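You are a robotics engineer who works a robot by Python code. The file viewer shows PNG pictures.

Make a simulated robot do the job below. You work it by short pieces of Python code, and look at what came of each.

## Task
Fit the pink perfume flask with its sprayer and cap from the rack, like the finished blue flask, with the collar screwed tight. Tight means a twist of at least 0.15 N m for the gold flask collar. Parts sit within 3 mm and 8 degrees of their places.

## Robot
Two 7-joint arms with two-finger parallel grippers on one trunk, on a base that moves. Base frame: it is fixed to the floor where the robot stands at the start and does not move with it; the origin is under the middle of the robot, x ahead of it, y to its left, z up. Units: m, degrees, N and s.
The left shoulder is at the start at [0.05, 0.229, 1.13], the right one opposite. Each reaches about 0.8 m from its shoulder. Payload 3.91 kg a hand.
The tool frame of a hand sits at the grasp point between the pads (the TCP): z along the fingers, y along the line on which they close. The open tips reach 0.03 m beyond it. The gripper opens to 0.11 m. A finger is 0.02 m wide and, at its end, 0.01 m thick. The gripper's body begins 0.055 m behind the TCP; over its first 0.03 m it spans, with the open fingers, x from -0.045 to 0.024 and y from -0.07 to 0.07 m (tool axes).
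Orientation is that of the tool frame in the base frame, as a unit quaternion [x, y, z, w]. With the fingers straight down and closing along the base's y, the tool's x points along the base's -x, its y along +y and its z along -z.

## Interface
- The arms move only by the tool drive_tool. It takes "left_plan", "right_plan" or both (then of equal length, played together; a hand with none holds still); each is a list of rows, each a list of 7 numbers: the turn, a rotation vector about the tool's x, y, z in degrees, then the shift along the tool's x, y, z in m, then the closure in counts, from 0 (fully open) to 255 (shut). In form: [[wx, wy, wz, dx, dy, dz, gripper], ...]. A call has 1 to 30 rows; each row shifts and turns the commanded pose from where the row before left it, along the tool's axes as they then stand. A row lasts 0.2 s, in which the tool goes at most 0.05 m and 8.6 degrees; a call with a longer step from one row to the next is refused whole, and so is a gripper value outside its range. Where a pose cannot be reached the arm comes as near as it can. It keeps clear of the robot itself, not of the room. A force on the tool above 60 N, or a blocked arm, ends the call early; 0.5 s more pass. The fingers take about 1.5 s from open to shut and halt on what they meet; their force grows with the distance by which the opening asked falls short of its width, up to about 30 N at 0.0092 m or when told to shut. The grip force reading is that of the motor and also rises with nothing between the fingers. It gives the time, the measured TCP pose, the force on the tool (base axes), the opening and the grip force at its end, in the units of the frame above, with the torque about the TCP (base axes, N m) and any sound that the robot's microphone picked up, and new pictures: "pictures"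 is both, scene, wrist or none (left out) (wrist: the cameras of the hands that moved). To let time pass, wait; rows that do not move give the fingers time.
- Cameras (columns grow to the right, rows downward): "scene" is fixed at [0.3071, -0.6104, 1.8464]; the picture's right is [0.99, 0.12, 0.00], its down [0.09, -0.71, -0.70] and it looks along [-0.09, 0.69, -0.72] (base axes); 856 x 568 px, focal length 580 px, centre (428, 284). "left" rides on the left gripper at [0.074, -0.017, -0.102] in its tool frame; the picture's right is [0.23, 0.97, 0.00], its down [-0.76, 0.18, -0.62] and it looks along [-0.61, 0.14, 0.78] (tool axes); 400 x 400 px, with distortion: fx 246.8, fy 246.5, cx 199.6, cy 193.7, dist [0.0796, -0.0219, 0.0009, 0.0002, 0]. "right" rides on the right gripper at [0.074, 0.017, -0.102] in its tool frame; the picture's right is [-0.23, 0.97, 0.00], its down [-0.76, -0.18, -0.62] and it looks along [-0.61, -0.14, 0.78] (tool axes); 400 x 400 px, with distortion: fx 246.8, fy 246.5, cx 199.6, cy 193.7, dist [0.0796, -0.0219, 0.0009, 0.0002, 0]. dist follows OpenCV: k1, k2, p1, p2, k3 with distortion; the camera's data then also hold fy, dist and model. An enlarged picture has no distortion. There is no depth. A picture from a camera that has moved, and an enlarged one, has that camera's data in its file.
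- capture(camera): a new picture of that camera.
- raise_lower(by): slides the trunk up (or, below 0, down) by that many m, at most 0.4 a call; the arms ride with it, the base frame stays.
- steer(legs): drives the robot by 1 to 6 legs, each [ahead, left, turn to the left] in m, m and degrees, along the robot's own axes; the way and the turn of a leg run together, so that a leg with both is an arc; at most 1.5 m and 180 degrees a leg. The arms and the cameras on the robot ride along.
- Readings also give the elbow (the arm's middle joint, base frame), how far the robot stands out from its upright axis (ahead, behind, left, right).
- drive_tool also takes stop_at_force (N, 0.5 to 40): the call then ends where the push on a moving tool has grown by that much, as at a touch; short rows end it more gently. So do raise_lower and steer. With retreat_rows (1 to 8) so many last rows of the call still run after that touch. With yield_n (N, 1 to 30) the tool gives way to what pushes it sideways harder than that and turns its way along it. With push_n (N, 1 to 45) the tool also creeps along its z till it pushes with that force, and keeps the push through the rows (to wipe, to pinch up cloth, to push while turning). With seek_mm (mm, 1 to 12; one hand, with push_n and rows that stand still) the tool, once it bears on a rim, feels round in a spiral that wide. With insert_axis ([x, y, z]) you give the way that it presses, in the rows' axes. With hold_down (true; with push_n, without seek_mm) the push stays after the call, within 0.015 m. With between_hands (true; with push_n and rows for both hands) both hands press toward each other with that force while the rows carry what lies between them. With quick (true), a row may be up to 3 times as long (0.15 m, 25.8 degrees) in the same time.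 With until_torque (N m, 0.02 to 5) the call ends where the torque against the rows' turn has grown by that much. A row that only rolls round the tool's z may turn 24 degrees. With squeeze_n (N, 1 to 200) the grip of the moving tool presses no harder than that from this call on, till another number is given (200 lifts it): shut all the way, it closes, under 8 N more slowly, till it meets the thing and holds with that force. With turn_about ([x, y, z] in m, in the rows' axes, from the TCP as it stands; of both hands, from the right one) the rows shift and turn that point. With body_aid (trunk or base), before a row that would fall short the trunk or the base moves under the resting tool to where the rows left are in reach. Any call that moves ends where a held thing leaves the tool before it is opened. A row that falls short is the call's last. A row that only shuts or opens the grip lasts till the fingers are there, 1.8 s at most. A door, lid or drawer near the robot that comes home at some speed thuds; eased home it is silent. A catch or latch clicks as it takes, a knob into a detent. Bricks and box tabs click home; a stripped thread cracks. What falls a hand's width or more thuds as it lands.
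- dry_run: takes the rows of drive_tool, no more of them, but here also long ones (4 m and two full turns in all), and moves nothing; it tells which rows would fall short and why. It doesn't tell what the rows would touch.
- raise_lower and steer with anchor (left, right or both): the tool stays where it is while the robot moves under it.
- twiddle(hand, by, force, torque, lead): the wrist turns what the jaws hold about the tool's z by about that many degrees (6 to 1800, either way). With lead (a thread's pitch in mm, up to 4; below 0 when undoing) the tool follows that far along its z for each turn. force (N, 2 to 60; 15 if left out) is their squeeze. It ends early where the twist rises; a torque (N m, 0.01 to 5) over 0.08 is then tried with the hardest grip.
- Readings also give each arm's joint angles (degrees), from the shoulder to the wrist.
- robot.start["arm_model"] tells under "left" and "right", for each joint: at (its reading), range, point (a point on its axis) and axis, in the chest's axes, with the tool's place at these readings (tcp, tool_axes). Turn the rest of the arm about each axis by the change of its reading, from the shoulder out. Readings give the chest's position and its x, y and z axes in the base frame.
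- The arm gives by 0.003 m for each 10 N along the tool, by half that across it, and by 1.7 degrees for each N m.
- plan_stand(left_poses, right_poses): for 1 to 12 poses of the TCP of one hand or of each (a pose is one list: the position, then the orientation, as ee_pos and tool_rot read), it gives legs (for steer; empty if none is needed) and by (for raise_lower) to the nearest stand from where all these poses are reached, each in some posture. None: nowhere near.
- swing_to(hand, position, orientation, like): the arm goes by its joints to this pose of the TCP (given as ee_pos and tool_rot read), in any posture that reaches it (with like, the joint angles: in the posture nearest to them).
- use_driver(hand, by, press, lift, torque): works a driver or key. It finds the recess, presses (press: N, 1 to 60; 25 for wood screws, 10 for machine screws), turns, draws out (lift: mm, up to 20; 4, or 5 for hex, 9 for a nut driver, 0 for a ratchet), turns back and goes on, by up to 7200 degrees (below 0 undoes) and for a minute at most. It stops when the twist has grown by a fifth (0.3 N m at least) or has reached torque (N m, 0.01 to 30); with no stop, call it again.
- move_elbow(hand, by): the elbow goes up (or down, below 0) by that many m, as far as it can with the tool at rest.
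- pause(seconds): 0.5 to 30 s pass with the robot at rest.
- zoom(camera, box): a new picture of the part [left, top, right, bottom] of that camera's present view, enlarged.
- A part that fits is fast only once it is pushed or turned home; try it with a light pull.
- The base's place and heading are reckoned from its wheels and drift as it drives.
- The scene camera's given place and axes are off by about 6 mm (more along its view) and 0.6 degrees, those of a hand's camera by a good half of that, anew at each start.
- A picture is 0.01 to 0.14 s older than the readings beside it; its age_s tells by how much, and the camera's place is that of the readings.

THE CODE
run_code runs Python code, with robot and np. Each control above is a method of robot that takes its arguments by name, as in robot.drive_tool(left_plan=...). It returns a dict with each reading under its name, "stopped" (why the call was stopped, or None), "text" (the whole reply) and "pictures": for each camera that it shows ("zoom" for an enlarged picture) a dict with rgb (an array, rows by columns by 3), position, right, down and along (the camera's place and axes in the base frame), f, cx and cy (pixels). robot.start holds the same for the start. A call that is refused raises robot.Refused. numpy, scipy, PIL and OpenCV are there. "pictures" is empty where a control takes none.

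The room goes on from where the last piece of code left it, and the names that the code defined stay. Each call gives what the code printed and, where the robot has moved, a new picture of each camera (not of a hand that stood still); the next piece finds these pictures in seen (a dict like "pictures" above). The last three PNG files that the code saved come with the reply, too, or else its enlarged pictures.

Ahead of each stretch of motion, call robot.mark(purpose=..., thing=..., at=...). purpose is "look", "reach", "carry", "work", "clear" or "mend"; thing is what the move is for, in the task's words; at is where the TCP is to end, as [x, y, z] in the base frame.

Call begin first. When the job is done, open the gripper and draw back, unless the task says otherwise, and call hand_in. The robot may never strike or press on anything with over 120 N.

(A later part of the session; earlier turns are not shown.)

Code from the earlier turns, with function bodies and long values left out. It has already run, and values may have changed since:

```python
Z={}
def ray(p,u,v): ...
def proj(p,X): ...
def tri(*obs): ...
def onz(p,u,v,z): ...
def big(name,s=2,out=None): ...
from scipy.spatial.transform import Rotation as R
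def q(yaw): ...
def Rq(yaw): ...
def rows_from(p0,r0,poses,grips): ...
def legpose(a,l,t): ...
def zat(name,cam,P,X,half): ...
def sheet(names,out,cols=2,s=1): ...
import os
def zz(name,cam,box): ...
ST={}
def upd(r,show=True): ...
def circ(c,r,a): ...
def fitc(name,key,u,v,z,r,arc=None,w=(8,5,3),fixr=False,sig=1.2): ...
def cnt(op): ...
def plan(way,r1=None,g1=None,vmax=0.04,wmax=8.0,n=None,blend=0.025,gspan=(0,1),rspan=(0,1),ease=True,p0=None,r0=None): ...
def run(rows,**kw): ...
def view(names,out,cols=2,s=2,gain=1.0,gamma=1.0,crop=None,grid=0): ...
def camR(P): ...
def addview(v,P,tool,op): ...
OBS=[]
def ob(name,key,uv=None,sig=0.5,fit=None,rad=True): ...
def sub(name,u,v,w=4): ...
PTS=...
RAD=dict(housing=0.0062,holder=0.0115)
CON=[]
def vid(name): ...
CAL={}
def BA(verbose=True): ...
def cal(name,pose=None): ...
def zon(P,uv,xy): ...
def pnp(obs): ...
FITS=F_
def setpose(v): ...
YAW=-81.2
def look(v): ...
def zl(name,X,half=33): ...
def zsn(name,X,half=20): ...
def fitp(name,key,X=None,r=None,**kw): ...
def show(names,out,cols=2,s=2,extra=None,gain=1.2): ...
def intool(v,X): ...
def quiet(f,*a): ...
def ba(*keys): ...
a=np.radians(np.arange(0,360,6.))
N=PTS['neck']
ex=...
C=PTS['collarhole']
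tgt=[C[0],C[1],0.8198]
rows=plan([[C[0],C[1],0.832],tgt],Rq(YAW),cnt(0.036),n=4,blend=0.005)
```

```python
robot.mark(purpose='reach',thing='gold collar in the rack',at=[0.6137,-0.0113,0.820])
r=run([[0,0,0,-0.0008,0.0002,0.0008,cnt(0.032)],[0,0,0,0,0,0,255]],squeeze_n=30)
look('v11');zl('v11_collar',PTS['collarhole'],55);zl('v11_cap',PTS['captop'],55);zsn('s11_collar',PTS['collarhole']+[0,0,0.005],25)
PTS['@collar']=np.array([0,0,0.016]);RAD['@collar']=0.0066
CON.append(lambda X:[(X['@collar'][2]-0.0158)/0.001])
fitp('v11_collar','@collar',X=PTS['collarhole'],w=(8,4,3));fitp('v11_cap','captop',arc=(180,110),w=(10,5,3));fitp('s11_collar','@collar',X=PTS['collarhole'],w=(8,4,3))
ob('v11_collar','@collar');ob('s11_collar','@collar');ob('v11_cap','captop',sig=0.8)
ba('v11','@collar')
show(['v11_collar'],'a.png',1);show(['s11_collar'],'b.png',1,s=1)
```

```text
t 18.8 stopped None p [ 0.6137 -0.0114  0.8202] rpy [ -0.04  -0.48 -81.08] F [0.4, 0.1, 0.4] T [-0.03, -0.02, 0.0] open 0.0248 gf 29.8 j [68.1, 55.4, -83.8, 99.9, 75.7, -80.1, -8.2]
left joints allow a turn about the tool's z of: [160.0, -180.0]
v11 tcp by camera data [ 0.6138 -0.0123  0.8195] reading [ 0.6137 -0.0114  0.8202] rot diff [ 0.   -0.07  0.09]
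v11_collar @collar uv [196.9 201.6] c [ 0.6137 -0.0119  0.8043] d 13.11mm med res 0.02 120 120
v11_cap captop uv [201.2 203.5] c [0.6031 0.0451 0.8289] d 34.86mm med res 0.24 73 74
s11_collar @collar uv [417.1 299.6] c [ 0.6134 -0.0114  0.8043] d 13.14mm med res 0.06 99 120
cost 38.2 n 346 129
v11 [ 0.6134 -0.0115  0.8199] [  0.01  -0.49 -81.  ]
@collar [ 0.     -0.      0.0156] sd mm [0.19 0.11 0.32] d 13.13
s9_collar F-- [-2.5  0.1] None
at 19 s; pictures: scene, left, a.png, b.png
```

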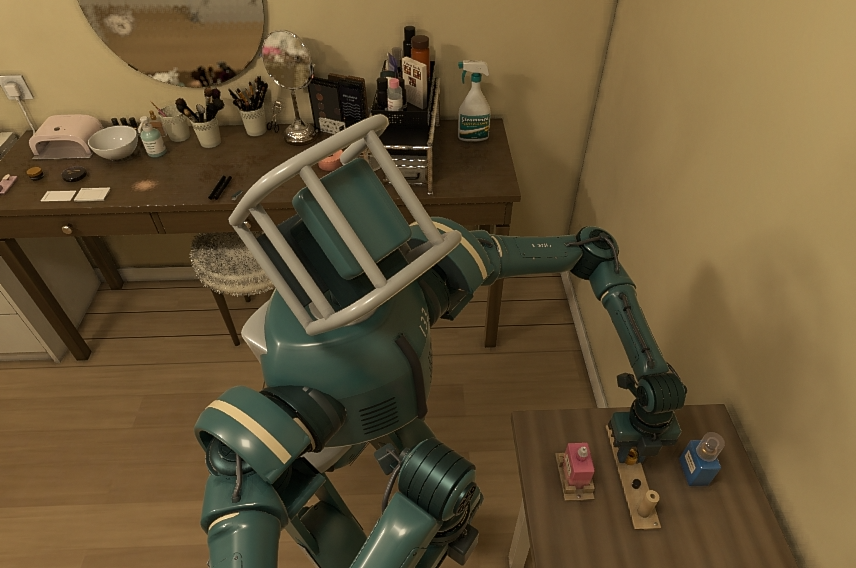

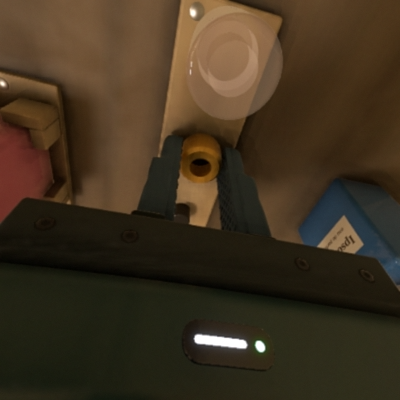

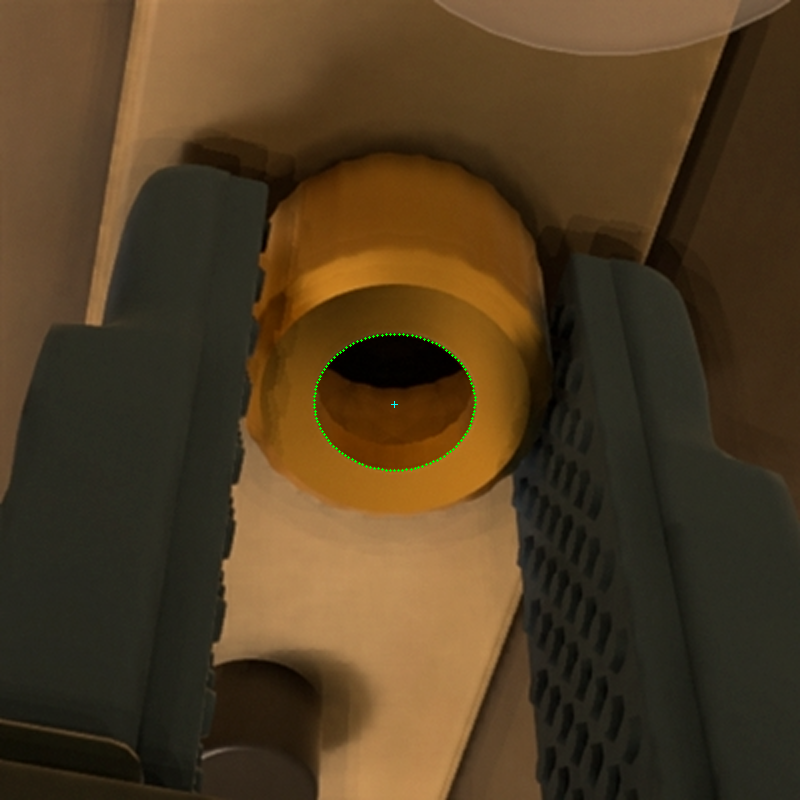

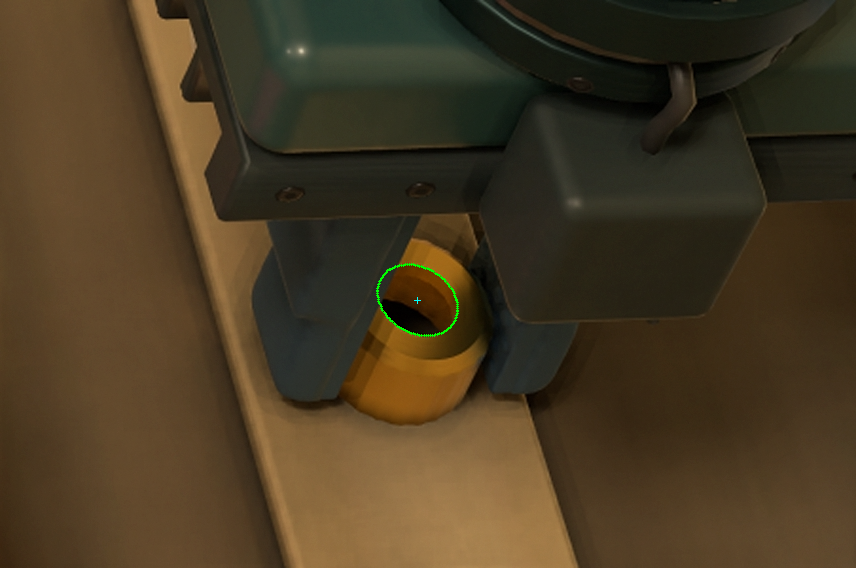

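```python
setpose('v11');ST['r']=R.from_euler('xyz',[0.03,-0.1,-81.0],degrees=True)*R.from_quat([0,1,0,0]);N=PTS['housing2'];tgt=[N[0],N[1],0.938];Y2=60.0
rows=plan([[ST['p'][0],ST['p'][1],0.945],tgt],Rq(Y2),255,vmax=0.03,wmax=8.4,blend=0.045)
print(len(rows),np.abs(np.array(rows)[:,2]).max(),robot.dry_run(left_plan=rows)['text'])
robot.mark(purpose='carry',thing='gold collar to the pink flask',at=tgt)
r=run(rows)
look('v12');zl('v12_neck',PTS['neck']+[0,0,0.012],50);zsn('s12_neck',PTS['neck']+[0,0,0.015],25)
view(['v12_neck'],'a.png',1,s=3,gain=1.3,grid=50);view(['s12_neck'],'b.png',1,s=1,gain=1.3,grid=50)
```

```text
22 8.315923438777329 every row is in reach
t 23.6 stopped None p [ 0.5076 -0.0575  0.9373] rpy [-0.1   0.06 59.9 ] F [-0.7, 0.1, 0.3] T [0.01, 0.0, 0.01] open 0.0248 gf 29.9 j [76.5, 50.9, -75.1, 121.6, 85.0, -98.1, 156.6]
left joints allow a turn about the tool's z of: [330.0, -10.0]
v12 tcp by camera data [ 0.5084 -0.0553  0.9377] reading [ 0.5076 -0.0575  0.9373] rot diff [ 0.19  0.06 -0.06]
at 24 s; pictures: scene, left, a.png, b.png
```

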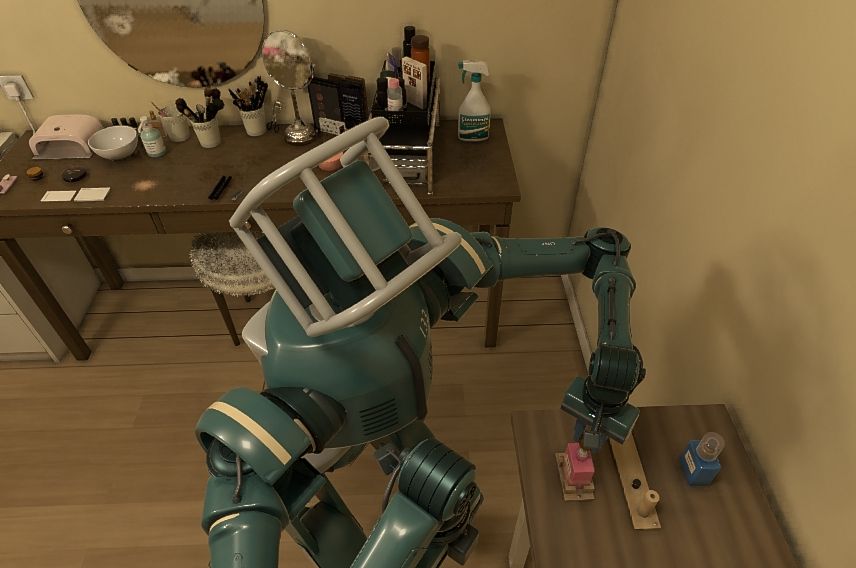

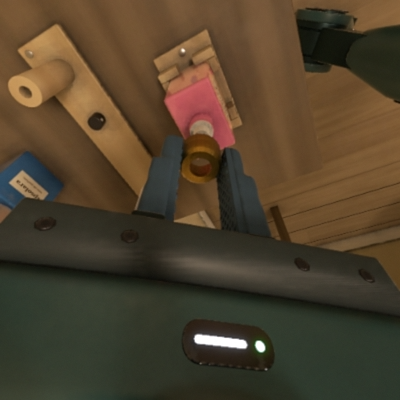

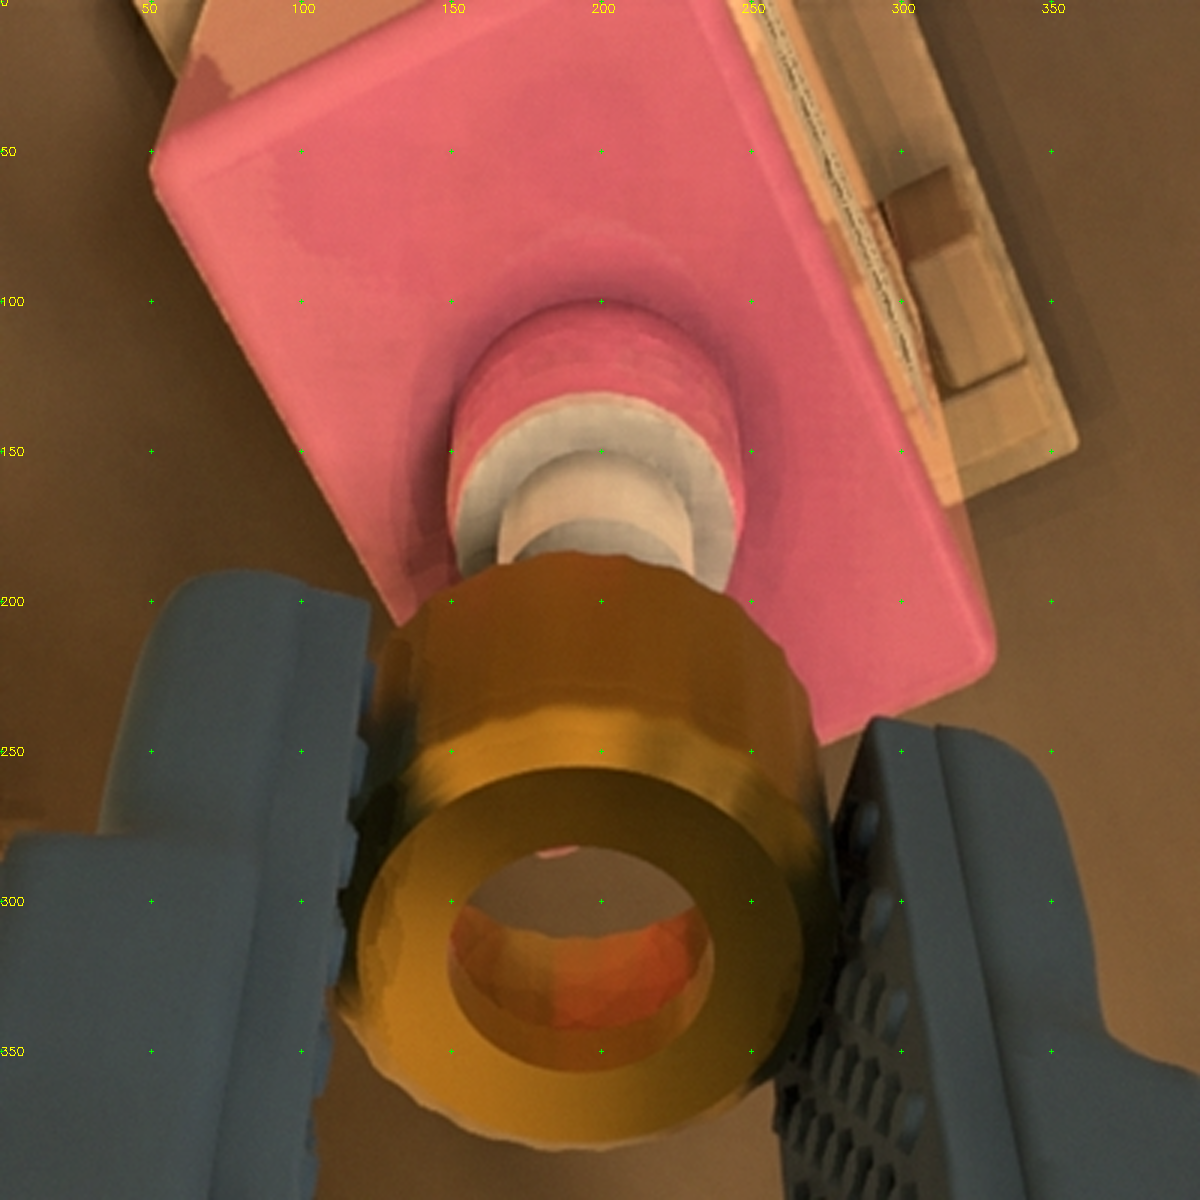

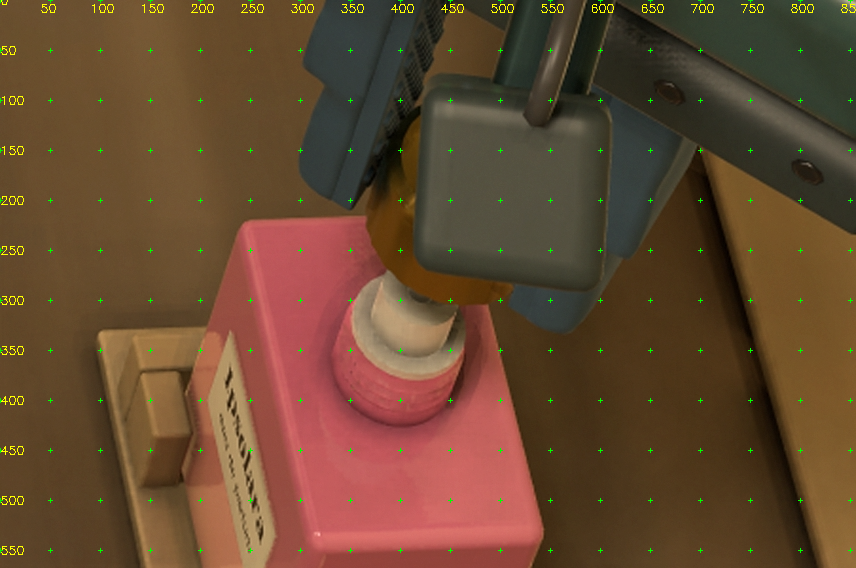

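```python
zl('v12_holder',PTS['holder']);zl('v12_btn',PTS['btn']);zl('v12_rivA',PTS['rivA']);zl('v12_rivF',PTS['rivF']);zl('v12_blue',(PTS['labtI']+PTS['labba'])/2)
p,rr=CAL['T']['v12']
fitp('v12_holder','holder',w=(12,5,3));fitp('v12_btn','btn',r=0.0075,arc=(180,100),w=(12,4,3));fitp('v12_rivA','rivA',r=0.0034,w=(8,4,3));fitp('v12_rivF','rivF',r=0.0034,arc=(0,100),w=(8,4,3))
fitp('v12_neck','@collar',X=p+rr.apply(PTS['@collar']),w=(5,3))
PTS['flange2']=PTS['neck']+[0,0,0.0002];RAD['flange2']=0.0088
fitp('v12_neck','flange2',arc=(0,90),w=(6,3));fitp('v8_neck','flange2',arc=(0,80),w=(3,2));fitp('s9_neck','flange2',arc=(0,80),w=(3,2))
ob('v12_holder','holder',sig=0.8);ob('v12_btn','btn',sig=1.2,rad=False);ob('v12_rivA','rivA',sig=1.5,rad=False);ob('v12_rivF','rivF',sig=1.5,rad=False);ob('v12_neck','@collar')
for n in('v12_neck','v8_neck','s9_neck'):ob(n,'flange2',sig=1,rad=False)
RAD.pop('flange2')
for k in('labbI','labtI','labta','labba'):
    u=proj(cal('v12_blue'),PTS[k]);s_=sub('v12_blue',*u,w=7);print(k,u,s_)
    if np.linalg.norm(u-s_)<10 and s_.min()>6 and s_.max()<394: ob('v12_blue',k,s_,sig=0.8)
ob('s12_neck','F++',(352,209),2.5)
ba('v12','@collar','flange2','housing2','neck','hand')
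print('housing in tool',intool('v12',PTS['housing2']),'neck',intool('v12',PTS['neck']))
show(['v12_neck','v12_holder','v12_rivF','v12_blue'],'a.png');os.remove('b.png')
```

```text
v12_holder holder uv [153.5 212.9] c [ 0.6281 -0.1128  0.8491] d 22.06mm med res 0.01 120 120
v12_btn btn uv [197.3 209.2] c [ 0.6199 -0.0635  0.7975] d 14.80mm med res 0.02 67 67
v12_rivA rivA uv [172.5 206.9] c [ 0.648  -0.1331  0.7851] d 6.84mm med res 0.24 110 120
v12_rivF rivF uv [198.9 207.8] c [ 0.5138 -0.0974  0.785 ] d 6.72mm med res 0.37 65 67
v12_neck @collar uv [193.1 320.5] c [ 0.5079 -0.0565  0.9219] d 13.19mm med res 0.04 120 120
v12_neck flange2 uv [198.1 175.2] c [ 0.507  -0.0564  0.8707] d 17.55mm med res 0.13 53 60
v8_neck flange2 uv [203.1 189.5] c [ 0.5064 -0.057   0.8707] d 16.99mm med res 0.30 45 54
s9_neck flange2 uv [422.3 297.8] c [ 0.5065 -0.0576  0.8707] d 17.48mm med res 0.15 51 54
labbI [283.4455 230.1157] [285.512  236.6556]
labtI [221.7291 309.5855] [220.4711 309.3501]
labta [ 56.6843 166.3952] [ 56.6843 166.3952]
labba [133.8624  90.4973] [133.8624  90.4973]
cost 76.5 n 386 138
hand rot [ 0.2272  0.2496 -0.521 ] [0.0734 0.085  0.0811] t [ 0.0024 -0.0021 -0.0073] [0.0003 0.0003 0.0003] a,b [0.0097 0.0008]
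v12 [ 0.5073 -0.0576  0.9376] [-0.   -0.02 59.96]
neck [ 0.5065 -0.0573  0.8706] sd mm [0.23 0.24 0.31] d 17.67
housing2 [ 0.5066 -0.0574  0.8827] sd mm [0.25 0.35 0.61] d 11.92
@collar [0.     0.     0.0158] sd mm [0.18 0.09 0.31] d 13.16
flange2 [ 0.5066 -0.0574  0.8705] sd mm [0.26 0.35 0.66] 
s9_collar F-- [-2.5 -0.2] None
v12_holder holder [ 0.1 -2.9] -0.04
v12_blue labbI [-2.  -4.4] None
v12_blue labtI [1.4 2.1] None
s12_neck F++ [-4.   2.8] None
housing in tool [0.0002 0.0007 0.0548] neck [0.0002 0.0008 0.067 ]
at 24 s; pictures: a.png
```

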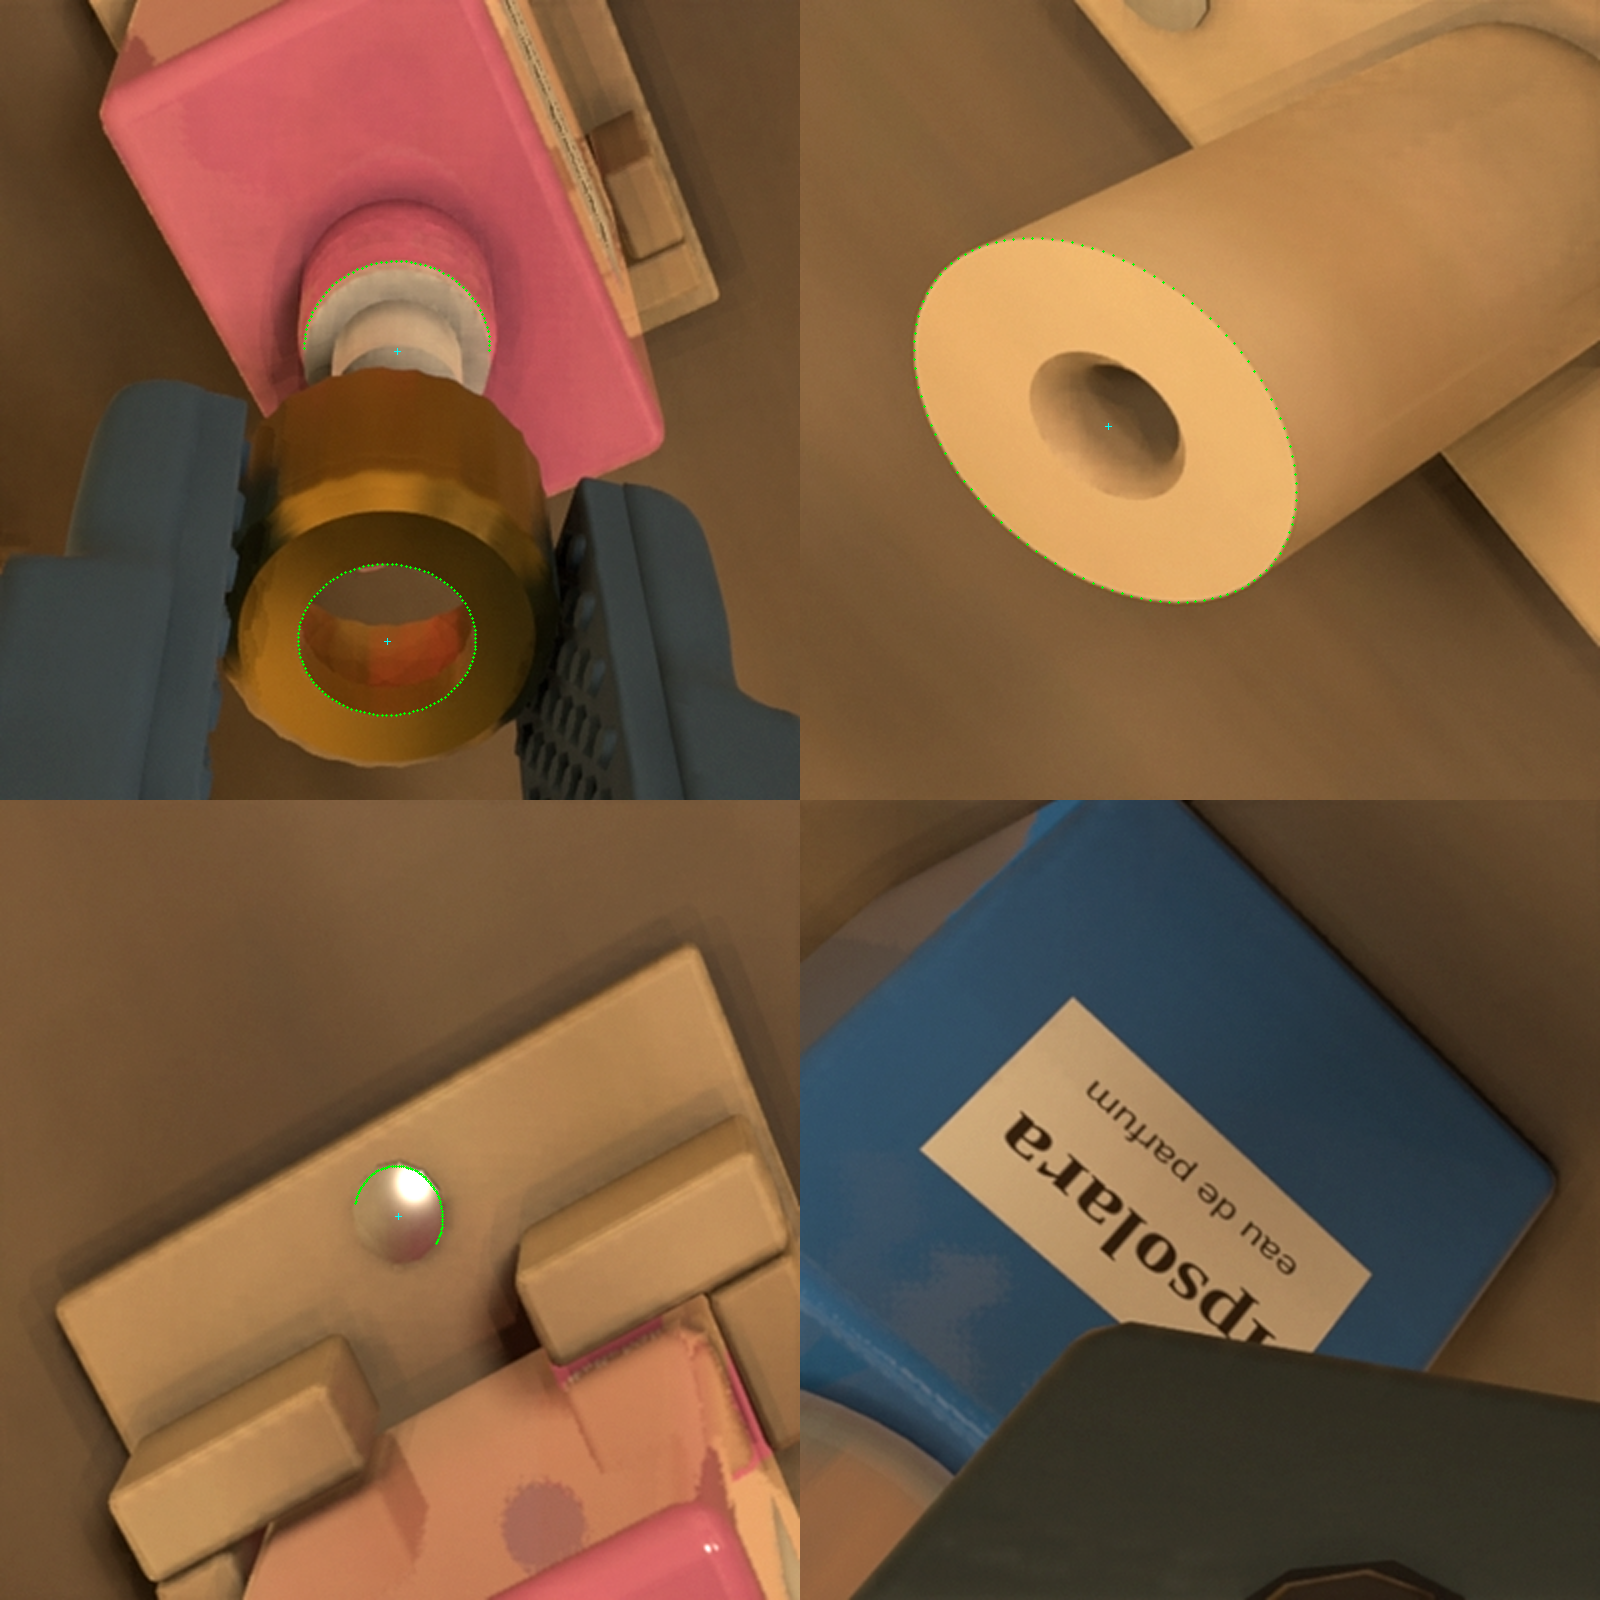

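```python
OBS[:]=[o for o in OBS if o[0]!='v12_blue']
for k,u in dict(labba=(136.5,98.5),labta=(60,174.5),labbI=(285.5,236.7)).items(): ob('v12_blue',k,sub('v12_blue',*u),sig=0.8)
ba('v12','@collar','flange2','housing2','neck','hand')
print('housing in tool',intool('v12',PTS['housing2']),'neck',intool('v12',PTS['neck']))
os.remove('a.png')
```

```text
cost 44.8 n 384 138
hand rot [ 0.1959  0.2766 -0.5226] [0.0722 0.0784 0.0806] t [ 0.0024 -0.0022 -0.0074] [0.0003 0.0002 0.0003] a,b [0.0097 0.0009]
v12 [ 0.5077 -0.0574  0.9372] [ 0.03 -0.01 59.78]
neck [ 0.5065 -0.0574  0.8705] sd mm [0.22 0.24 0.31] d 17.68
housing2 [ 0.5066 -0.0574  0.8824] sd mm [0.25 0.34 0.61] d 11.94
@collar [ 0.0001 -0.      0.0156] sd mm [0.18 0.09 0.31] d 13.15
flange2 [ 0.5066 -0.0573  0.8702] sd mm [0.26 0.35 0.66] 
s9_collar F-- [-2.5  0.2] None
s12_neck F++ [-2.2  1.8] None
housing in tool [0.0005 0.0009 0.0548] neck [0.0006 0.001  0.0667]
at 24 s; pictures: none, as the robot has not moved
```

```python
setpose('v12');N=PTS['neck'];Y2=59.8
poses=[([N[0],N[1],z],Rq(Y2)) for z in(0.934,0.929,0.924,0.919,0.914,0.910,0.906,0.903,0.900,0.898,0.896,0.894,0.892,0.890)]
robot.mark(purpose='carry',thing='gold collar onto the neck',at=[N[0],N[1],0.896])
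r=run(rows_from(ST['p'],ST['r'],poses,[255]*len(poses)),stop_at_force=4)
def locate(v,keys=('holder','btn','rivA','rivF','lab')):
    """landmarks in view v"""
    P=cal(v+'_all')
    for k in keys:
        if k=='lab':
            continue
        u=proj(P,PTS[k])
        if u.min()<18 or u.max()>385 or u[1]>205: print(k,'out of view');continue
        n=v+'_'+k;zl(n,PTS[k])
        if k=='holder': fitp(n,k,w=(14,5,3));ob(n,k,sig=0.8)
        elif k=='btn': fitp(n,k,r=0.0075,arc=(180,100),w=(12,4,3));ob(n,k,sig=1.2,rad=False)
        elif k=='captop': fitp(n,k,arc=(180,100),w=(12,5,3));ob(n,k,sig=0.8)
        else: fitp(n,k,r=0.0034,w=(9,4,3));ob(n,k,sig=1.5,rad=False)
look('v13');locate('v13');ba('v13');print('neck in tool',intool('v13',PTS['neck']))
zl('v13_neck',PTS['neck'],50);zsn('s13_neck',PTS['neck'],25)
view(['v13_neck'],'a.png',1,s=2,gain=1.3,grid=50);view(['s13_neck'],'b.png',1,s=1,gain=1.3)
```

```text
t 26.6 stopped stopped in row 12 (left hand): the force on the tool changed by as much as was asked; the commanded pose now lies on the row's line, as far along as the tool got p [ 0.507  -0.0562  0.8992] rpy [ 0.04 -0.16 59.59] F [-0.2, -0.1, 0.3] T [0.02, 0.0, 0.0] open 0.0248 gf 29.9 j [72.0, 51.0, -77.6, 121.3, 79.4, -94.4, 155.9]
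left joints allow a turn about the tool's z of: [330.0, -10.0]
stopped in row 12 (left hand): the force on the tool changed by as much as was asked; the commanded pose now lies on the row's line, as far along as the tool got
v13 tcp by camera data [ 0.5079 -0.0548  0.8986] reading [ 0.507  -0.0562  0.8992] rot diff [ 0.03 -0.05  0.1 ]
holder out of view
v13_btn btn uv [196.  213.1] c [ 0.6203 -0.0631  0.7976] d 14.80mm med res 0.03 67 67
rivA out of view
v13_rivF rivF uv [194.3 200.8] c [ 0.5142 -0.098   0.7852] d 5.18mm med res 0.60 85 120
cost 50.4 n 400 144
v13 [ 0.5072 -0.056   0.8985] [ 0.08 -0.14 59.46]
s9_collar F-- [-2.6  0.3] None
s12_neck F++ [-2.1  1.7] None
neck in tool [ 0.0015 -0.0002  0.0279]
at 27 s; pictures: scene, left, a.png, b.png
```

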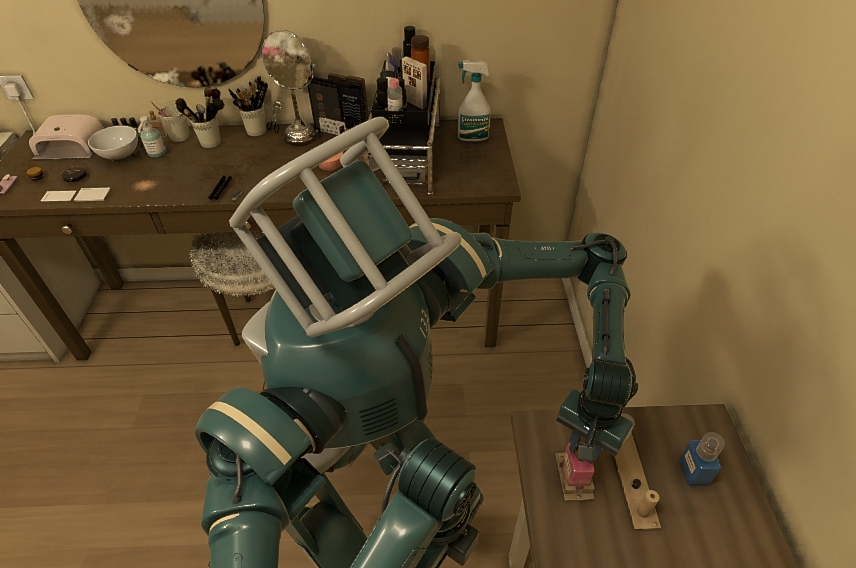

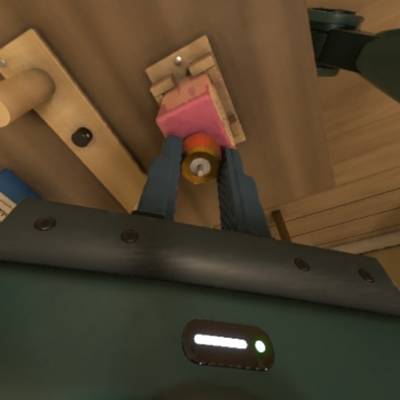

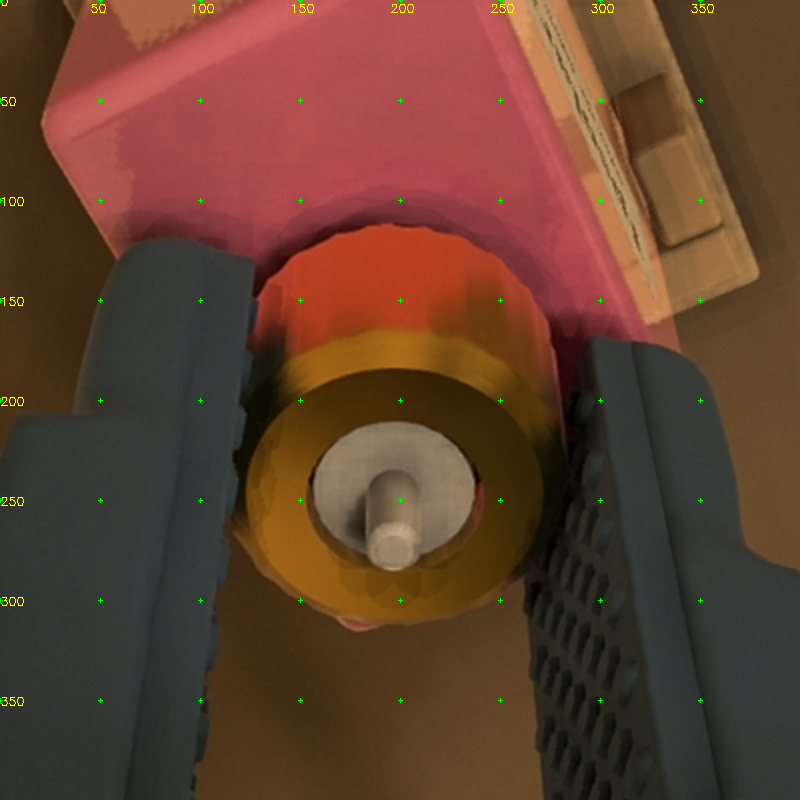

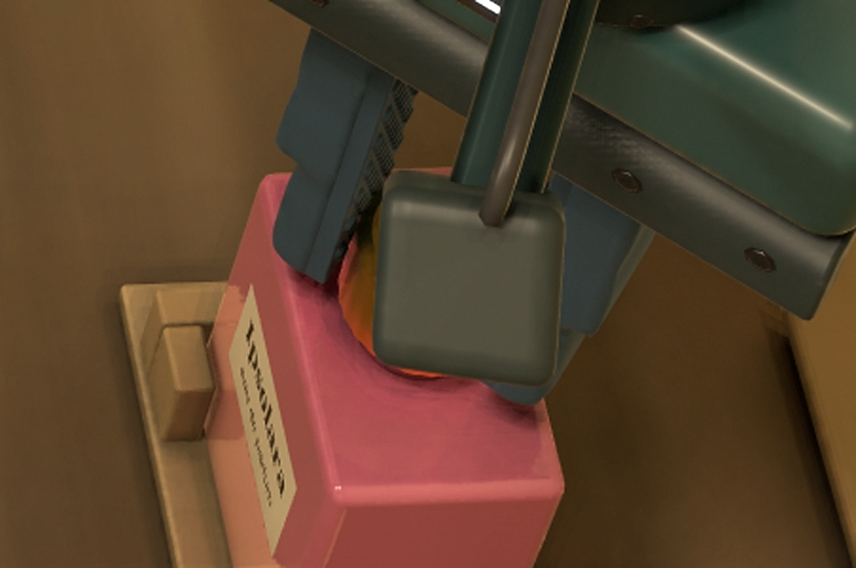

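```python
OBS[:]=[o for o in OBS if o[0]!='v13_rivF']
p,rr=CAL['T']['v13'];Cc=p+rr.apply(PTS['@collar'])
F1=fitp('v13_neck','topface',X=Cc,r=0.011,w=(5,3));F2=fitp('v13_neck','hs',X=Cc-[0,0,0.0008],r=0.006,arc=[(90,50),(-90,50)],w=(5,3))
print('collar top (tool)',intool('v13',F1['c']),'housing at that z',intool('v13',F2['c']))
for z in(0.0156,0.0165,0.0175):
    print(z,intool('v13',onz(cal('v13_neck'),*F2['uv'],p[2]-z)))
fitp('v13_rivF','rivF',r=0.0034,w=(5,3),fixr=True)
# flask corner before and now, in the scene camera
for n,uv in(('s12_neck',(318,534)),('s13_neck',(338,488)),('s6_neck',(317,534)),('s9_neck',(310,553))):
    g=Z[n]['rgb'].astype(float).sum(2);x,y=uv;w=g[y-5:y+6,x-5:x+6];w=np.clip(w-np.percentile(w,80),0,None);yy,xx=np.mgrid[y-5:y+6,x-5:x+6]
    print(n,onz(cal(n),(w*xx).sum()/w.sum(),(w*yy).sum()/w.sum(),0.856))
show(['v13_neck','v13_rivF'],'a.png');os.remove('b.png')
```

```text
v13_neck topface uv [196.8 249.6] c [ 0.5071 -0.0561  0.8829] d 22.03mm med res 0.13 109 120
v13_neck hs uv [196.5 245.4] c [ 0.5071 -0.0564  0.8821] d 11.96mm med res 0.02 68 68
collar top (tool) [ 0.0001 -0.      0.0156] housing at that z [ 0.0004 -0.0001  0.0164]
0.0156 [ 0.0008 -0.0003  0.0156]
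0.0165 [ 0.0003 -0.0001  0.0165]
0.0175 [-0.0003  0.      0.0175]
v13_rivF rivF uv [195.9 208.8] c [ 0.5136 -0.0976  0.7852] d 6.80mm med res 0.76 81 120
s12_neck [ 0.4937 -0.0865  0.856 ]
s13_neck [ 0.4933 -0.0864  0.856 ]
s6_neck [ 0.4937 -0.0865  0.856 ]
s9_neck [ 0.4936 -0.0865  0.856 ]
at 27 s; pictures: a.png
```

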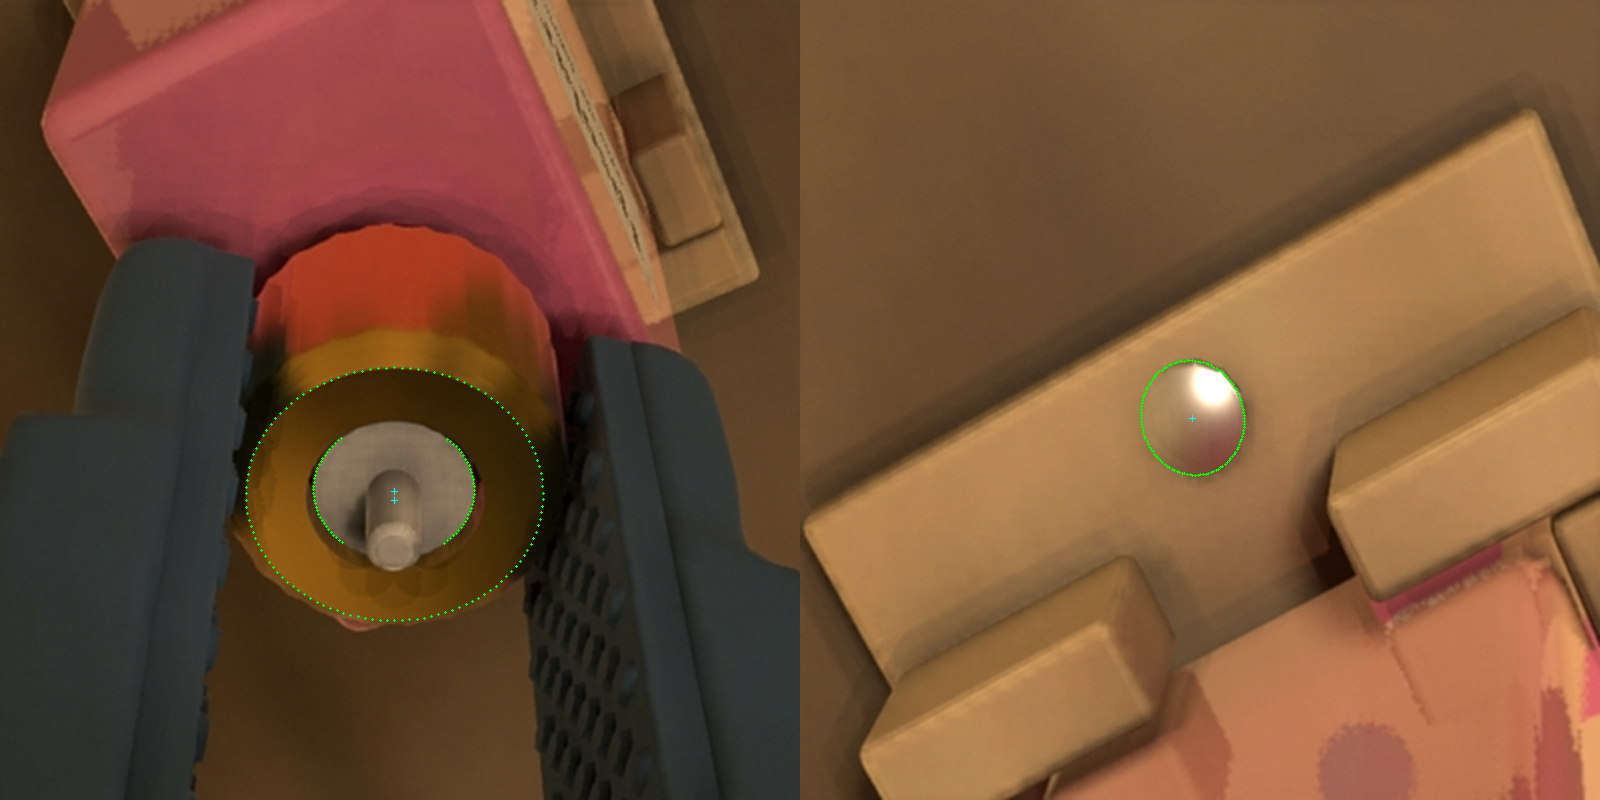

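```python
os.remove('a.png')
robot.mark(purpose='work',thing='screw the gold collar tight',at=[0.5065,-0.0574,0.893])
rows=[[0,0,a,0,0,0,255] for a in [6,10]+[14]*21+[8,4]]
print(sum(x[2] for x in rows))
r=run(rows,push_n=5,until_torque=0.12,squeeze_n=15)
look('v14');zl('v14_neck',PTS['neck'],50);zsn('s14_neck',PTS['neck'],25)
view(['v14_neck'],'a.png',1,s=2,gain=1.3,grid=50);view(['s14_neck'],'b.png',1,s=1,gain=1.3)
```

```text
322
t 32.1 stopped None p [ 0.507  -0.0566  0.8957] rpy [ 0.01  0.16 97.87] F [0.4, -0.8, 5.6] T [-0.03, 0.06, 0.0] open 0.0254 gf 15.3 j [77.2, 51.9, -84.2, 121.3, 81.1, -90.2, -165.5]
left joints allow a turn about the tool's z of: [0.0, -340.0]
v14 tcp by camera data [ 0.5079 -0.0556  0.8964] reading [ 0.507  -0.0566  0.8957] rot diff [-0.    0.16 -0.07]
at 32 s; pictures: scene, left, a.png, b.png
```

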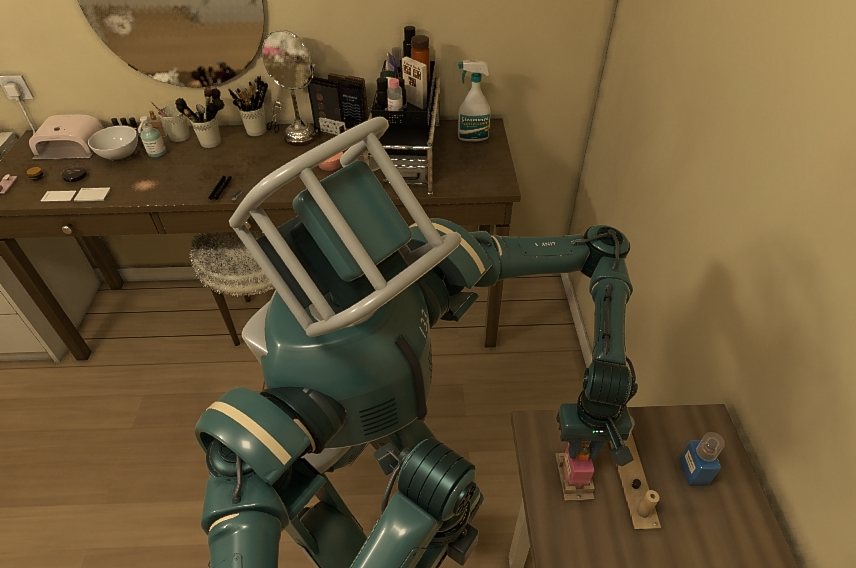

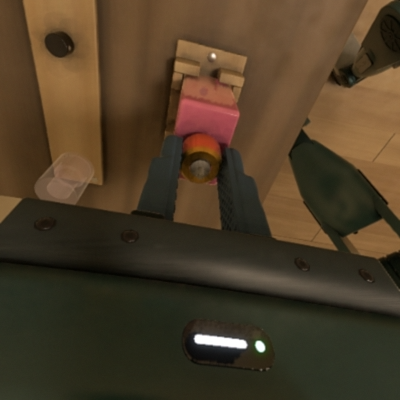

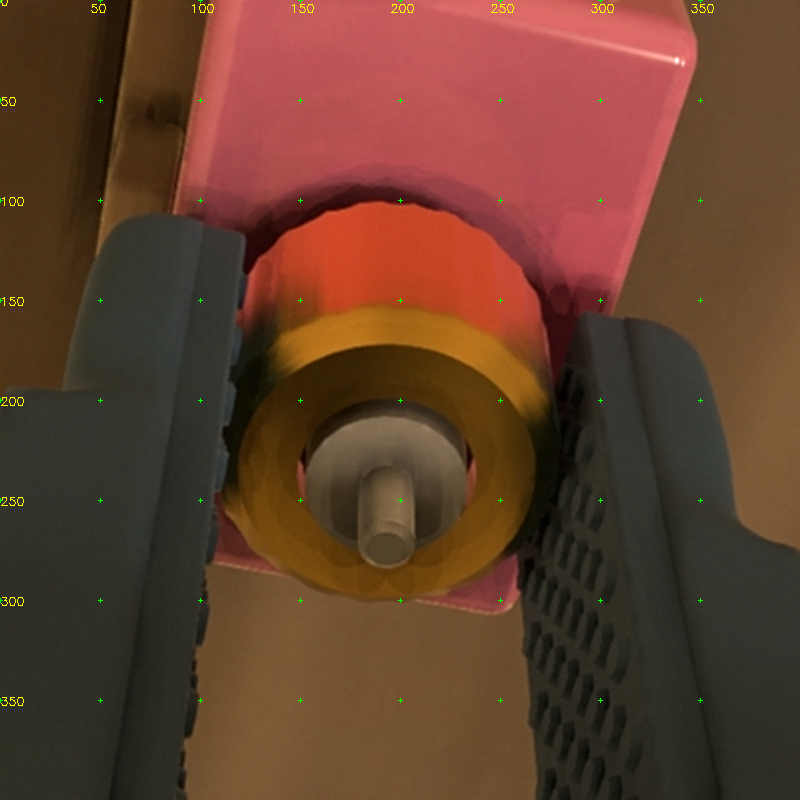

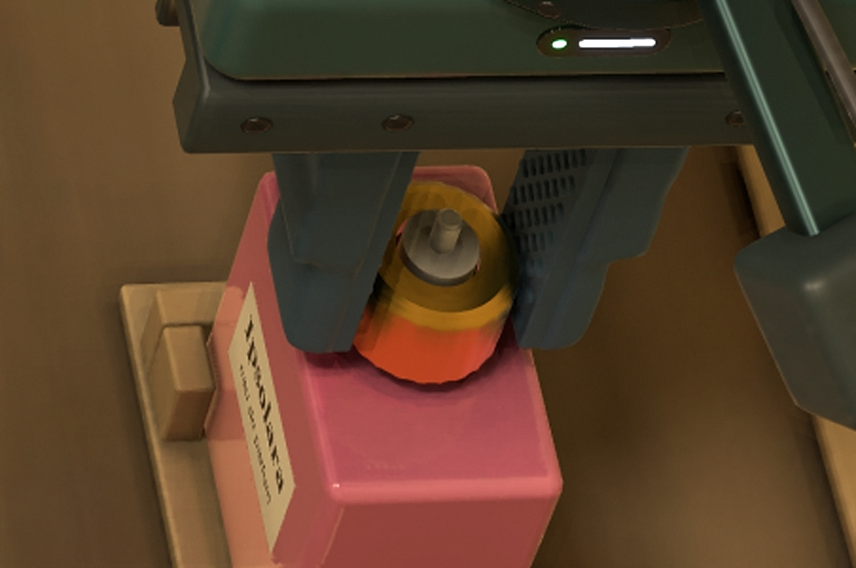

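```python
p,rr=CAL['T']['v14'];Cc=p+rr.apply(PTS['@collar'])
F1=fitp('v14_neck','topface',X=Cc,r=0.011,w=(5,3));F2=fitp('v14_neck','hs',X=Cc+[0,0,0.002],r=0.006,arc=[(0,150)],w=(6,3))
print('housing over the collar top',zon(cal('v14_neck'),F2['uv'],F1['c'])[0]-F1['c'][2])
N=PTS['neck'];G1=fitp('s14_neck','topface',X=[N[0],N[1],0.8803],r=0.011,arc=(0,90),w=(5,3));G2=fitp('s14_neck','hs',X=[N[0],N[1],0.8824],r=0.006,arc=(0,110),w=(5,3))
print('scene: housing over the collar top',zon(cal('s14_neck'),G2['uv'],G1['c'])[0]-G1['c'][2])
# blue model: cap top, button top, collar top from two cameras
fitc('v1_blue','bcap',275,302,0.885,0.0178,arc=(180,90),w=(10,5,3));fitc('s_bluetop','bcap',490,208,0.88,0.0178,arc=(180,100),w=(10,5,3))
fitc('v1_blue','bbtn',264,294,0.88,0.0077,arc=(180,90),w=(6,4,3));fitc('s_bluetop','bbtn',468,238,0.875,0.0077,arc=(180,90),w=(8,4,3))
for k in('bcap','bbtn'):
    X,e=tri((cal('v1_blue'),*FITS['v1_blue',k]['uv']),(cal('s_bluetop'),*FITS['s_bluetop',k]['uv']));print(k,X,e,'d',2000*FITS['s_bluetop',k]['ang']*np.linalg.norm(X-CAL['st']))
    if k=='bcap':BX=X
a=np.radians(np.arange(0,360,6.))
ex={n:np.concatenate([proj(cal(n),circ([BX[0],BX[1],z],r_,a)) for z,r_ in((0.8515,0.0175),(0.8715,0.011))]) for n in('v1_blue','s_bluetop')}
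show(['v1_blue'],'a.png',1,extra=ex,s=3);show(['s_bluetop'],'b.png',1,extra=ex,s=2,gain=1.5)
```

```text
v14_neck topface uv [192.8 238.1] c [ 0.5074 -0.0562  0.8804] d 22.07mm med res 0.20 108 120
v14_neck hs uv [192.6 243.2] c [ 0.5076 -0.0565  0.8824] d 11.98mm med res 0.01 93 100
housing over the collar top 0.0013530721221411968
s14_neck topface uv [438.4 248.3] c [ 0.5064 -0.0566  0.8803] d 21.89mm med res 0.12 52 60
s14_neck hs uv [440.7 243.5] c [ 0.5063 -0.0569  0.8824] d 11.91mm med res 0.06 71 74
scene: housing over the collar top 0.0016000000000000458
v1_blue bcap uv [276.7 314.4] c [ 0.7436 -0.0192  0.885 ] d 35.77mm med res 0.05 60 60
s_bluetop bcap uv [491.2 207.6] c [ 0.7647 -0.0129  0.88  ] d 36.11mm med res 0.25 66 67
v1_blue bbtn uv [265.9 298.4] c [ 0.7423 -0.0198  0.88  ] d 15.03mm med res 0.04 60 60
s_bluetop bbtn uv [471.4 236.3] c [ 0.7636 -0.0144  0.875 ] d 15.23mm med res 0.23 60 60
bcap [ 0.7342 -0.0206  0.8982] [0.0, 0.0] d 34.868146606709736
bbtn [ 0.7341 -0.0206  0.8911] [0.0, 0.0] d 14.742599890101534
at 32 s; pictures: a.png, b.png
```

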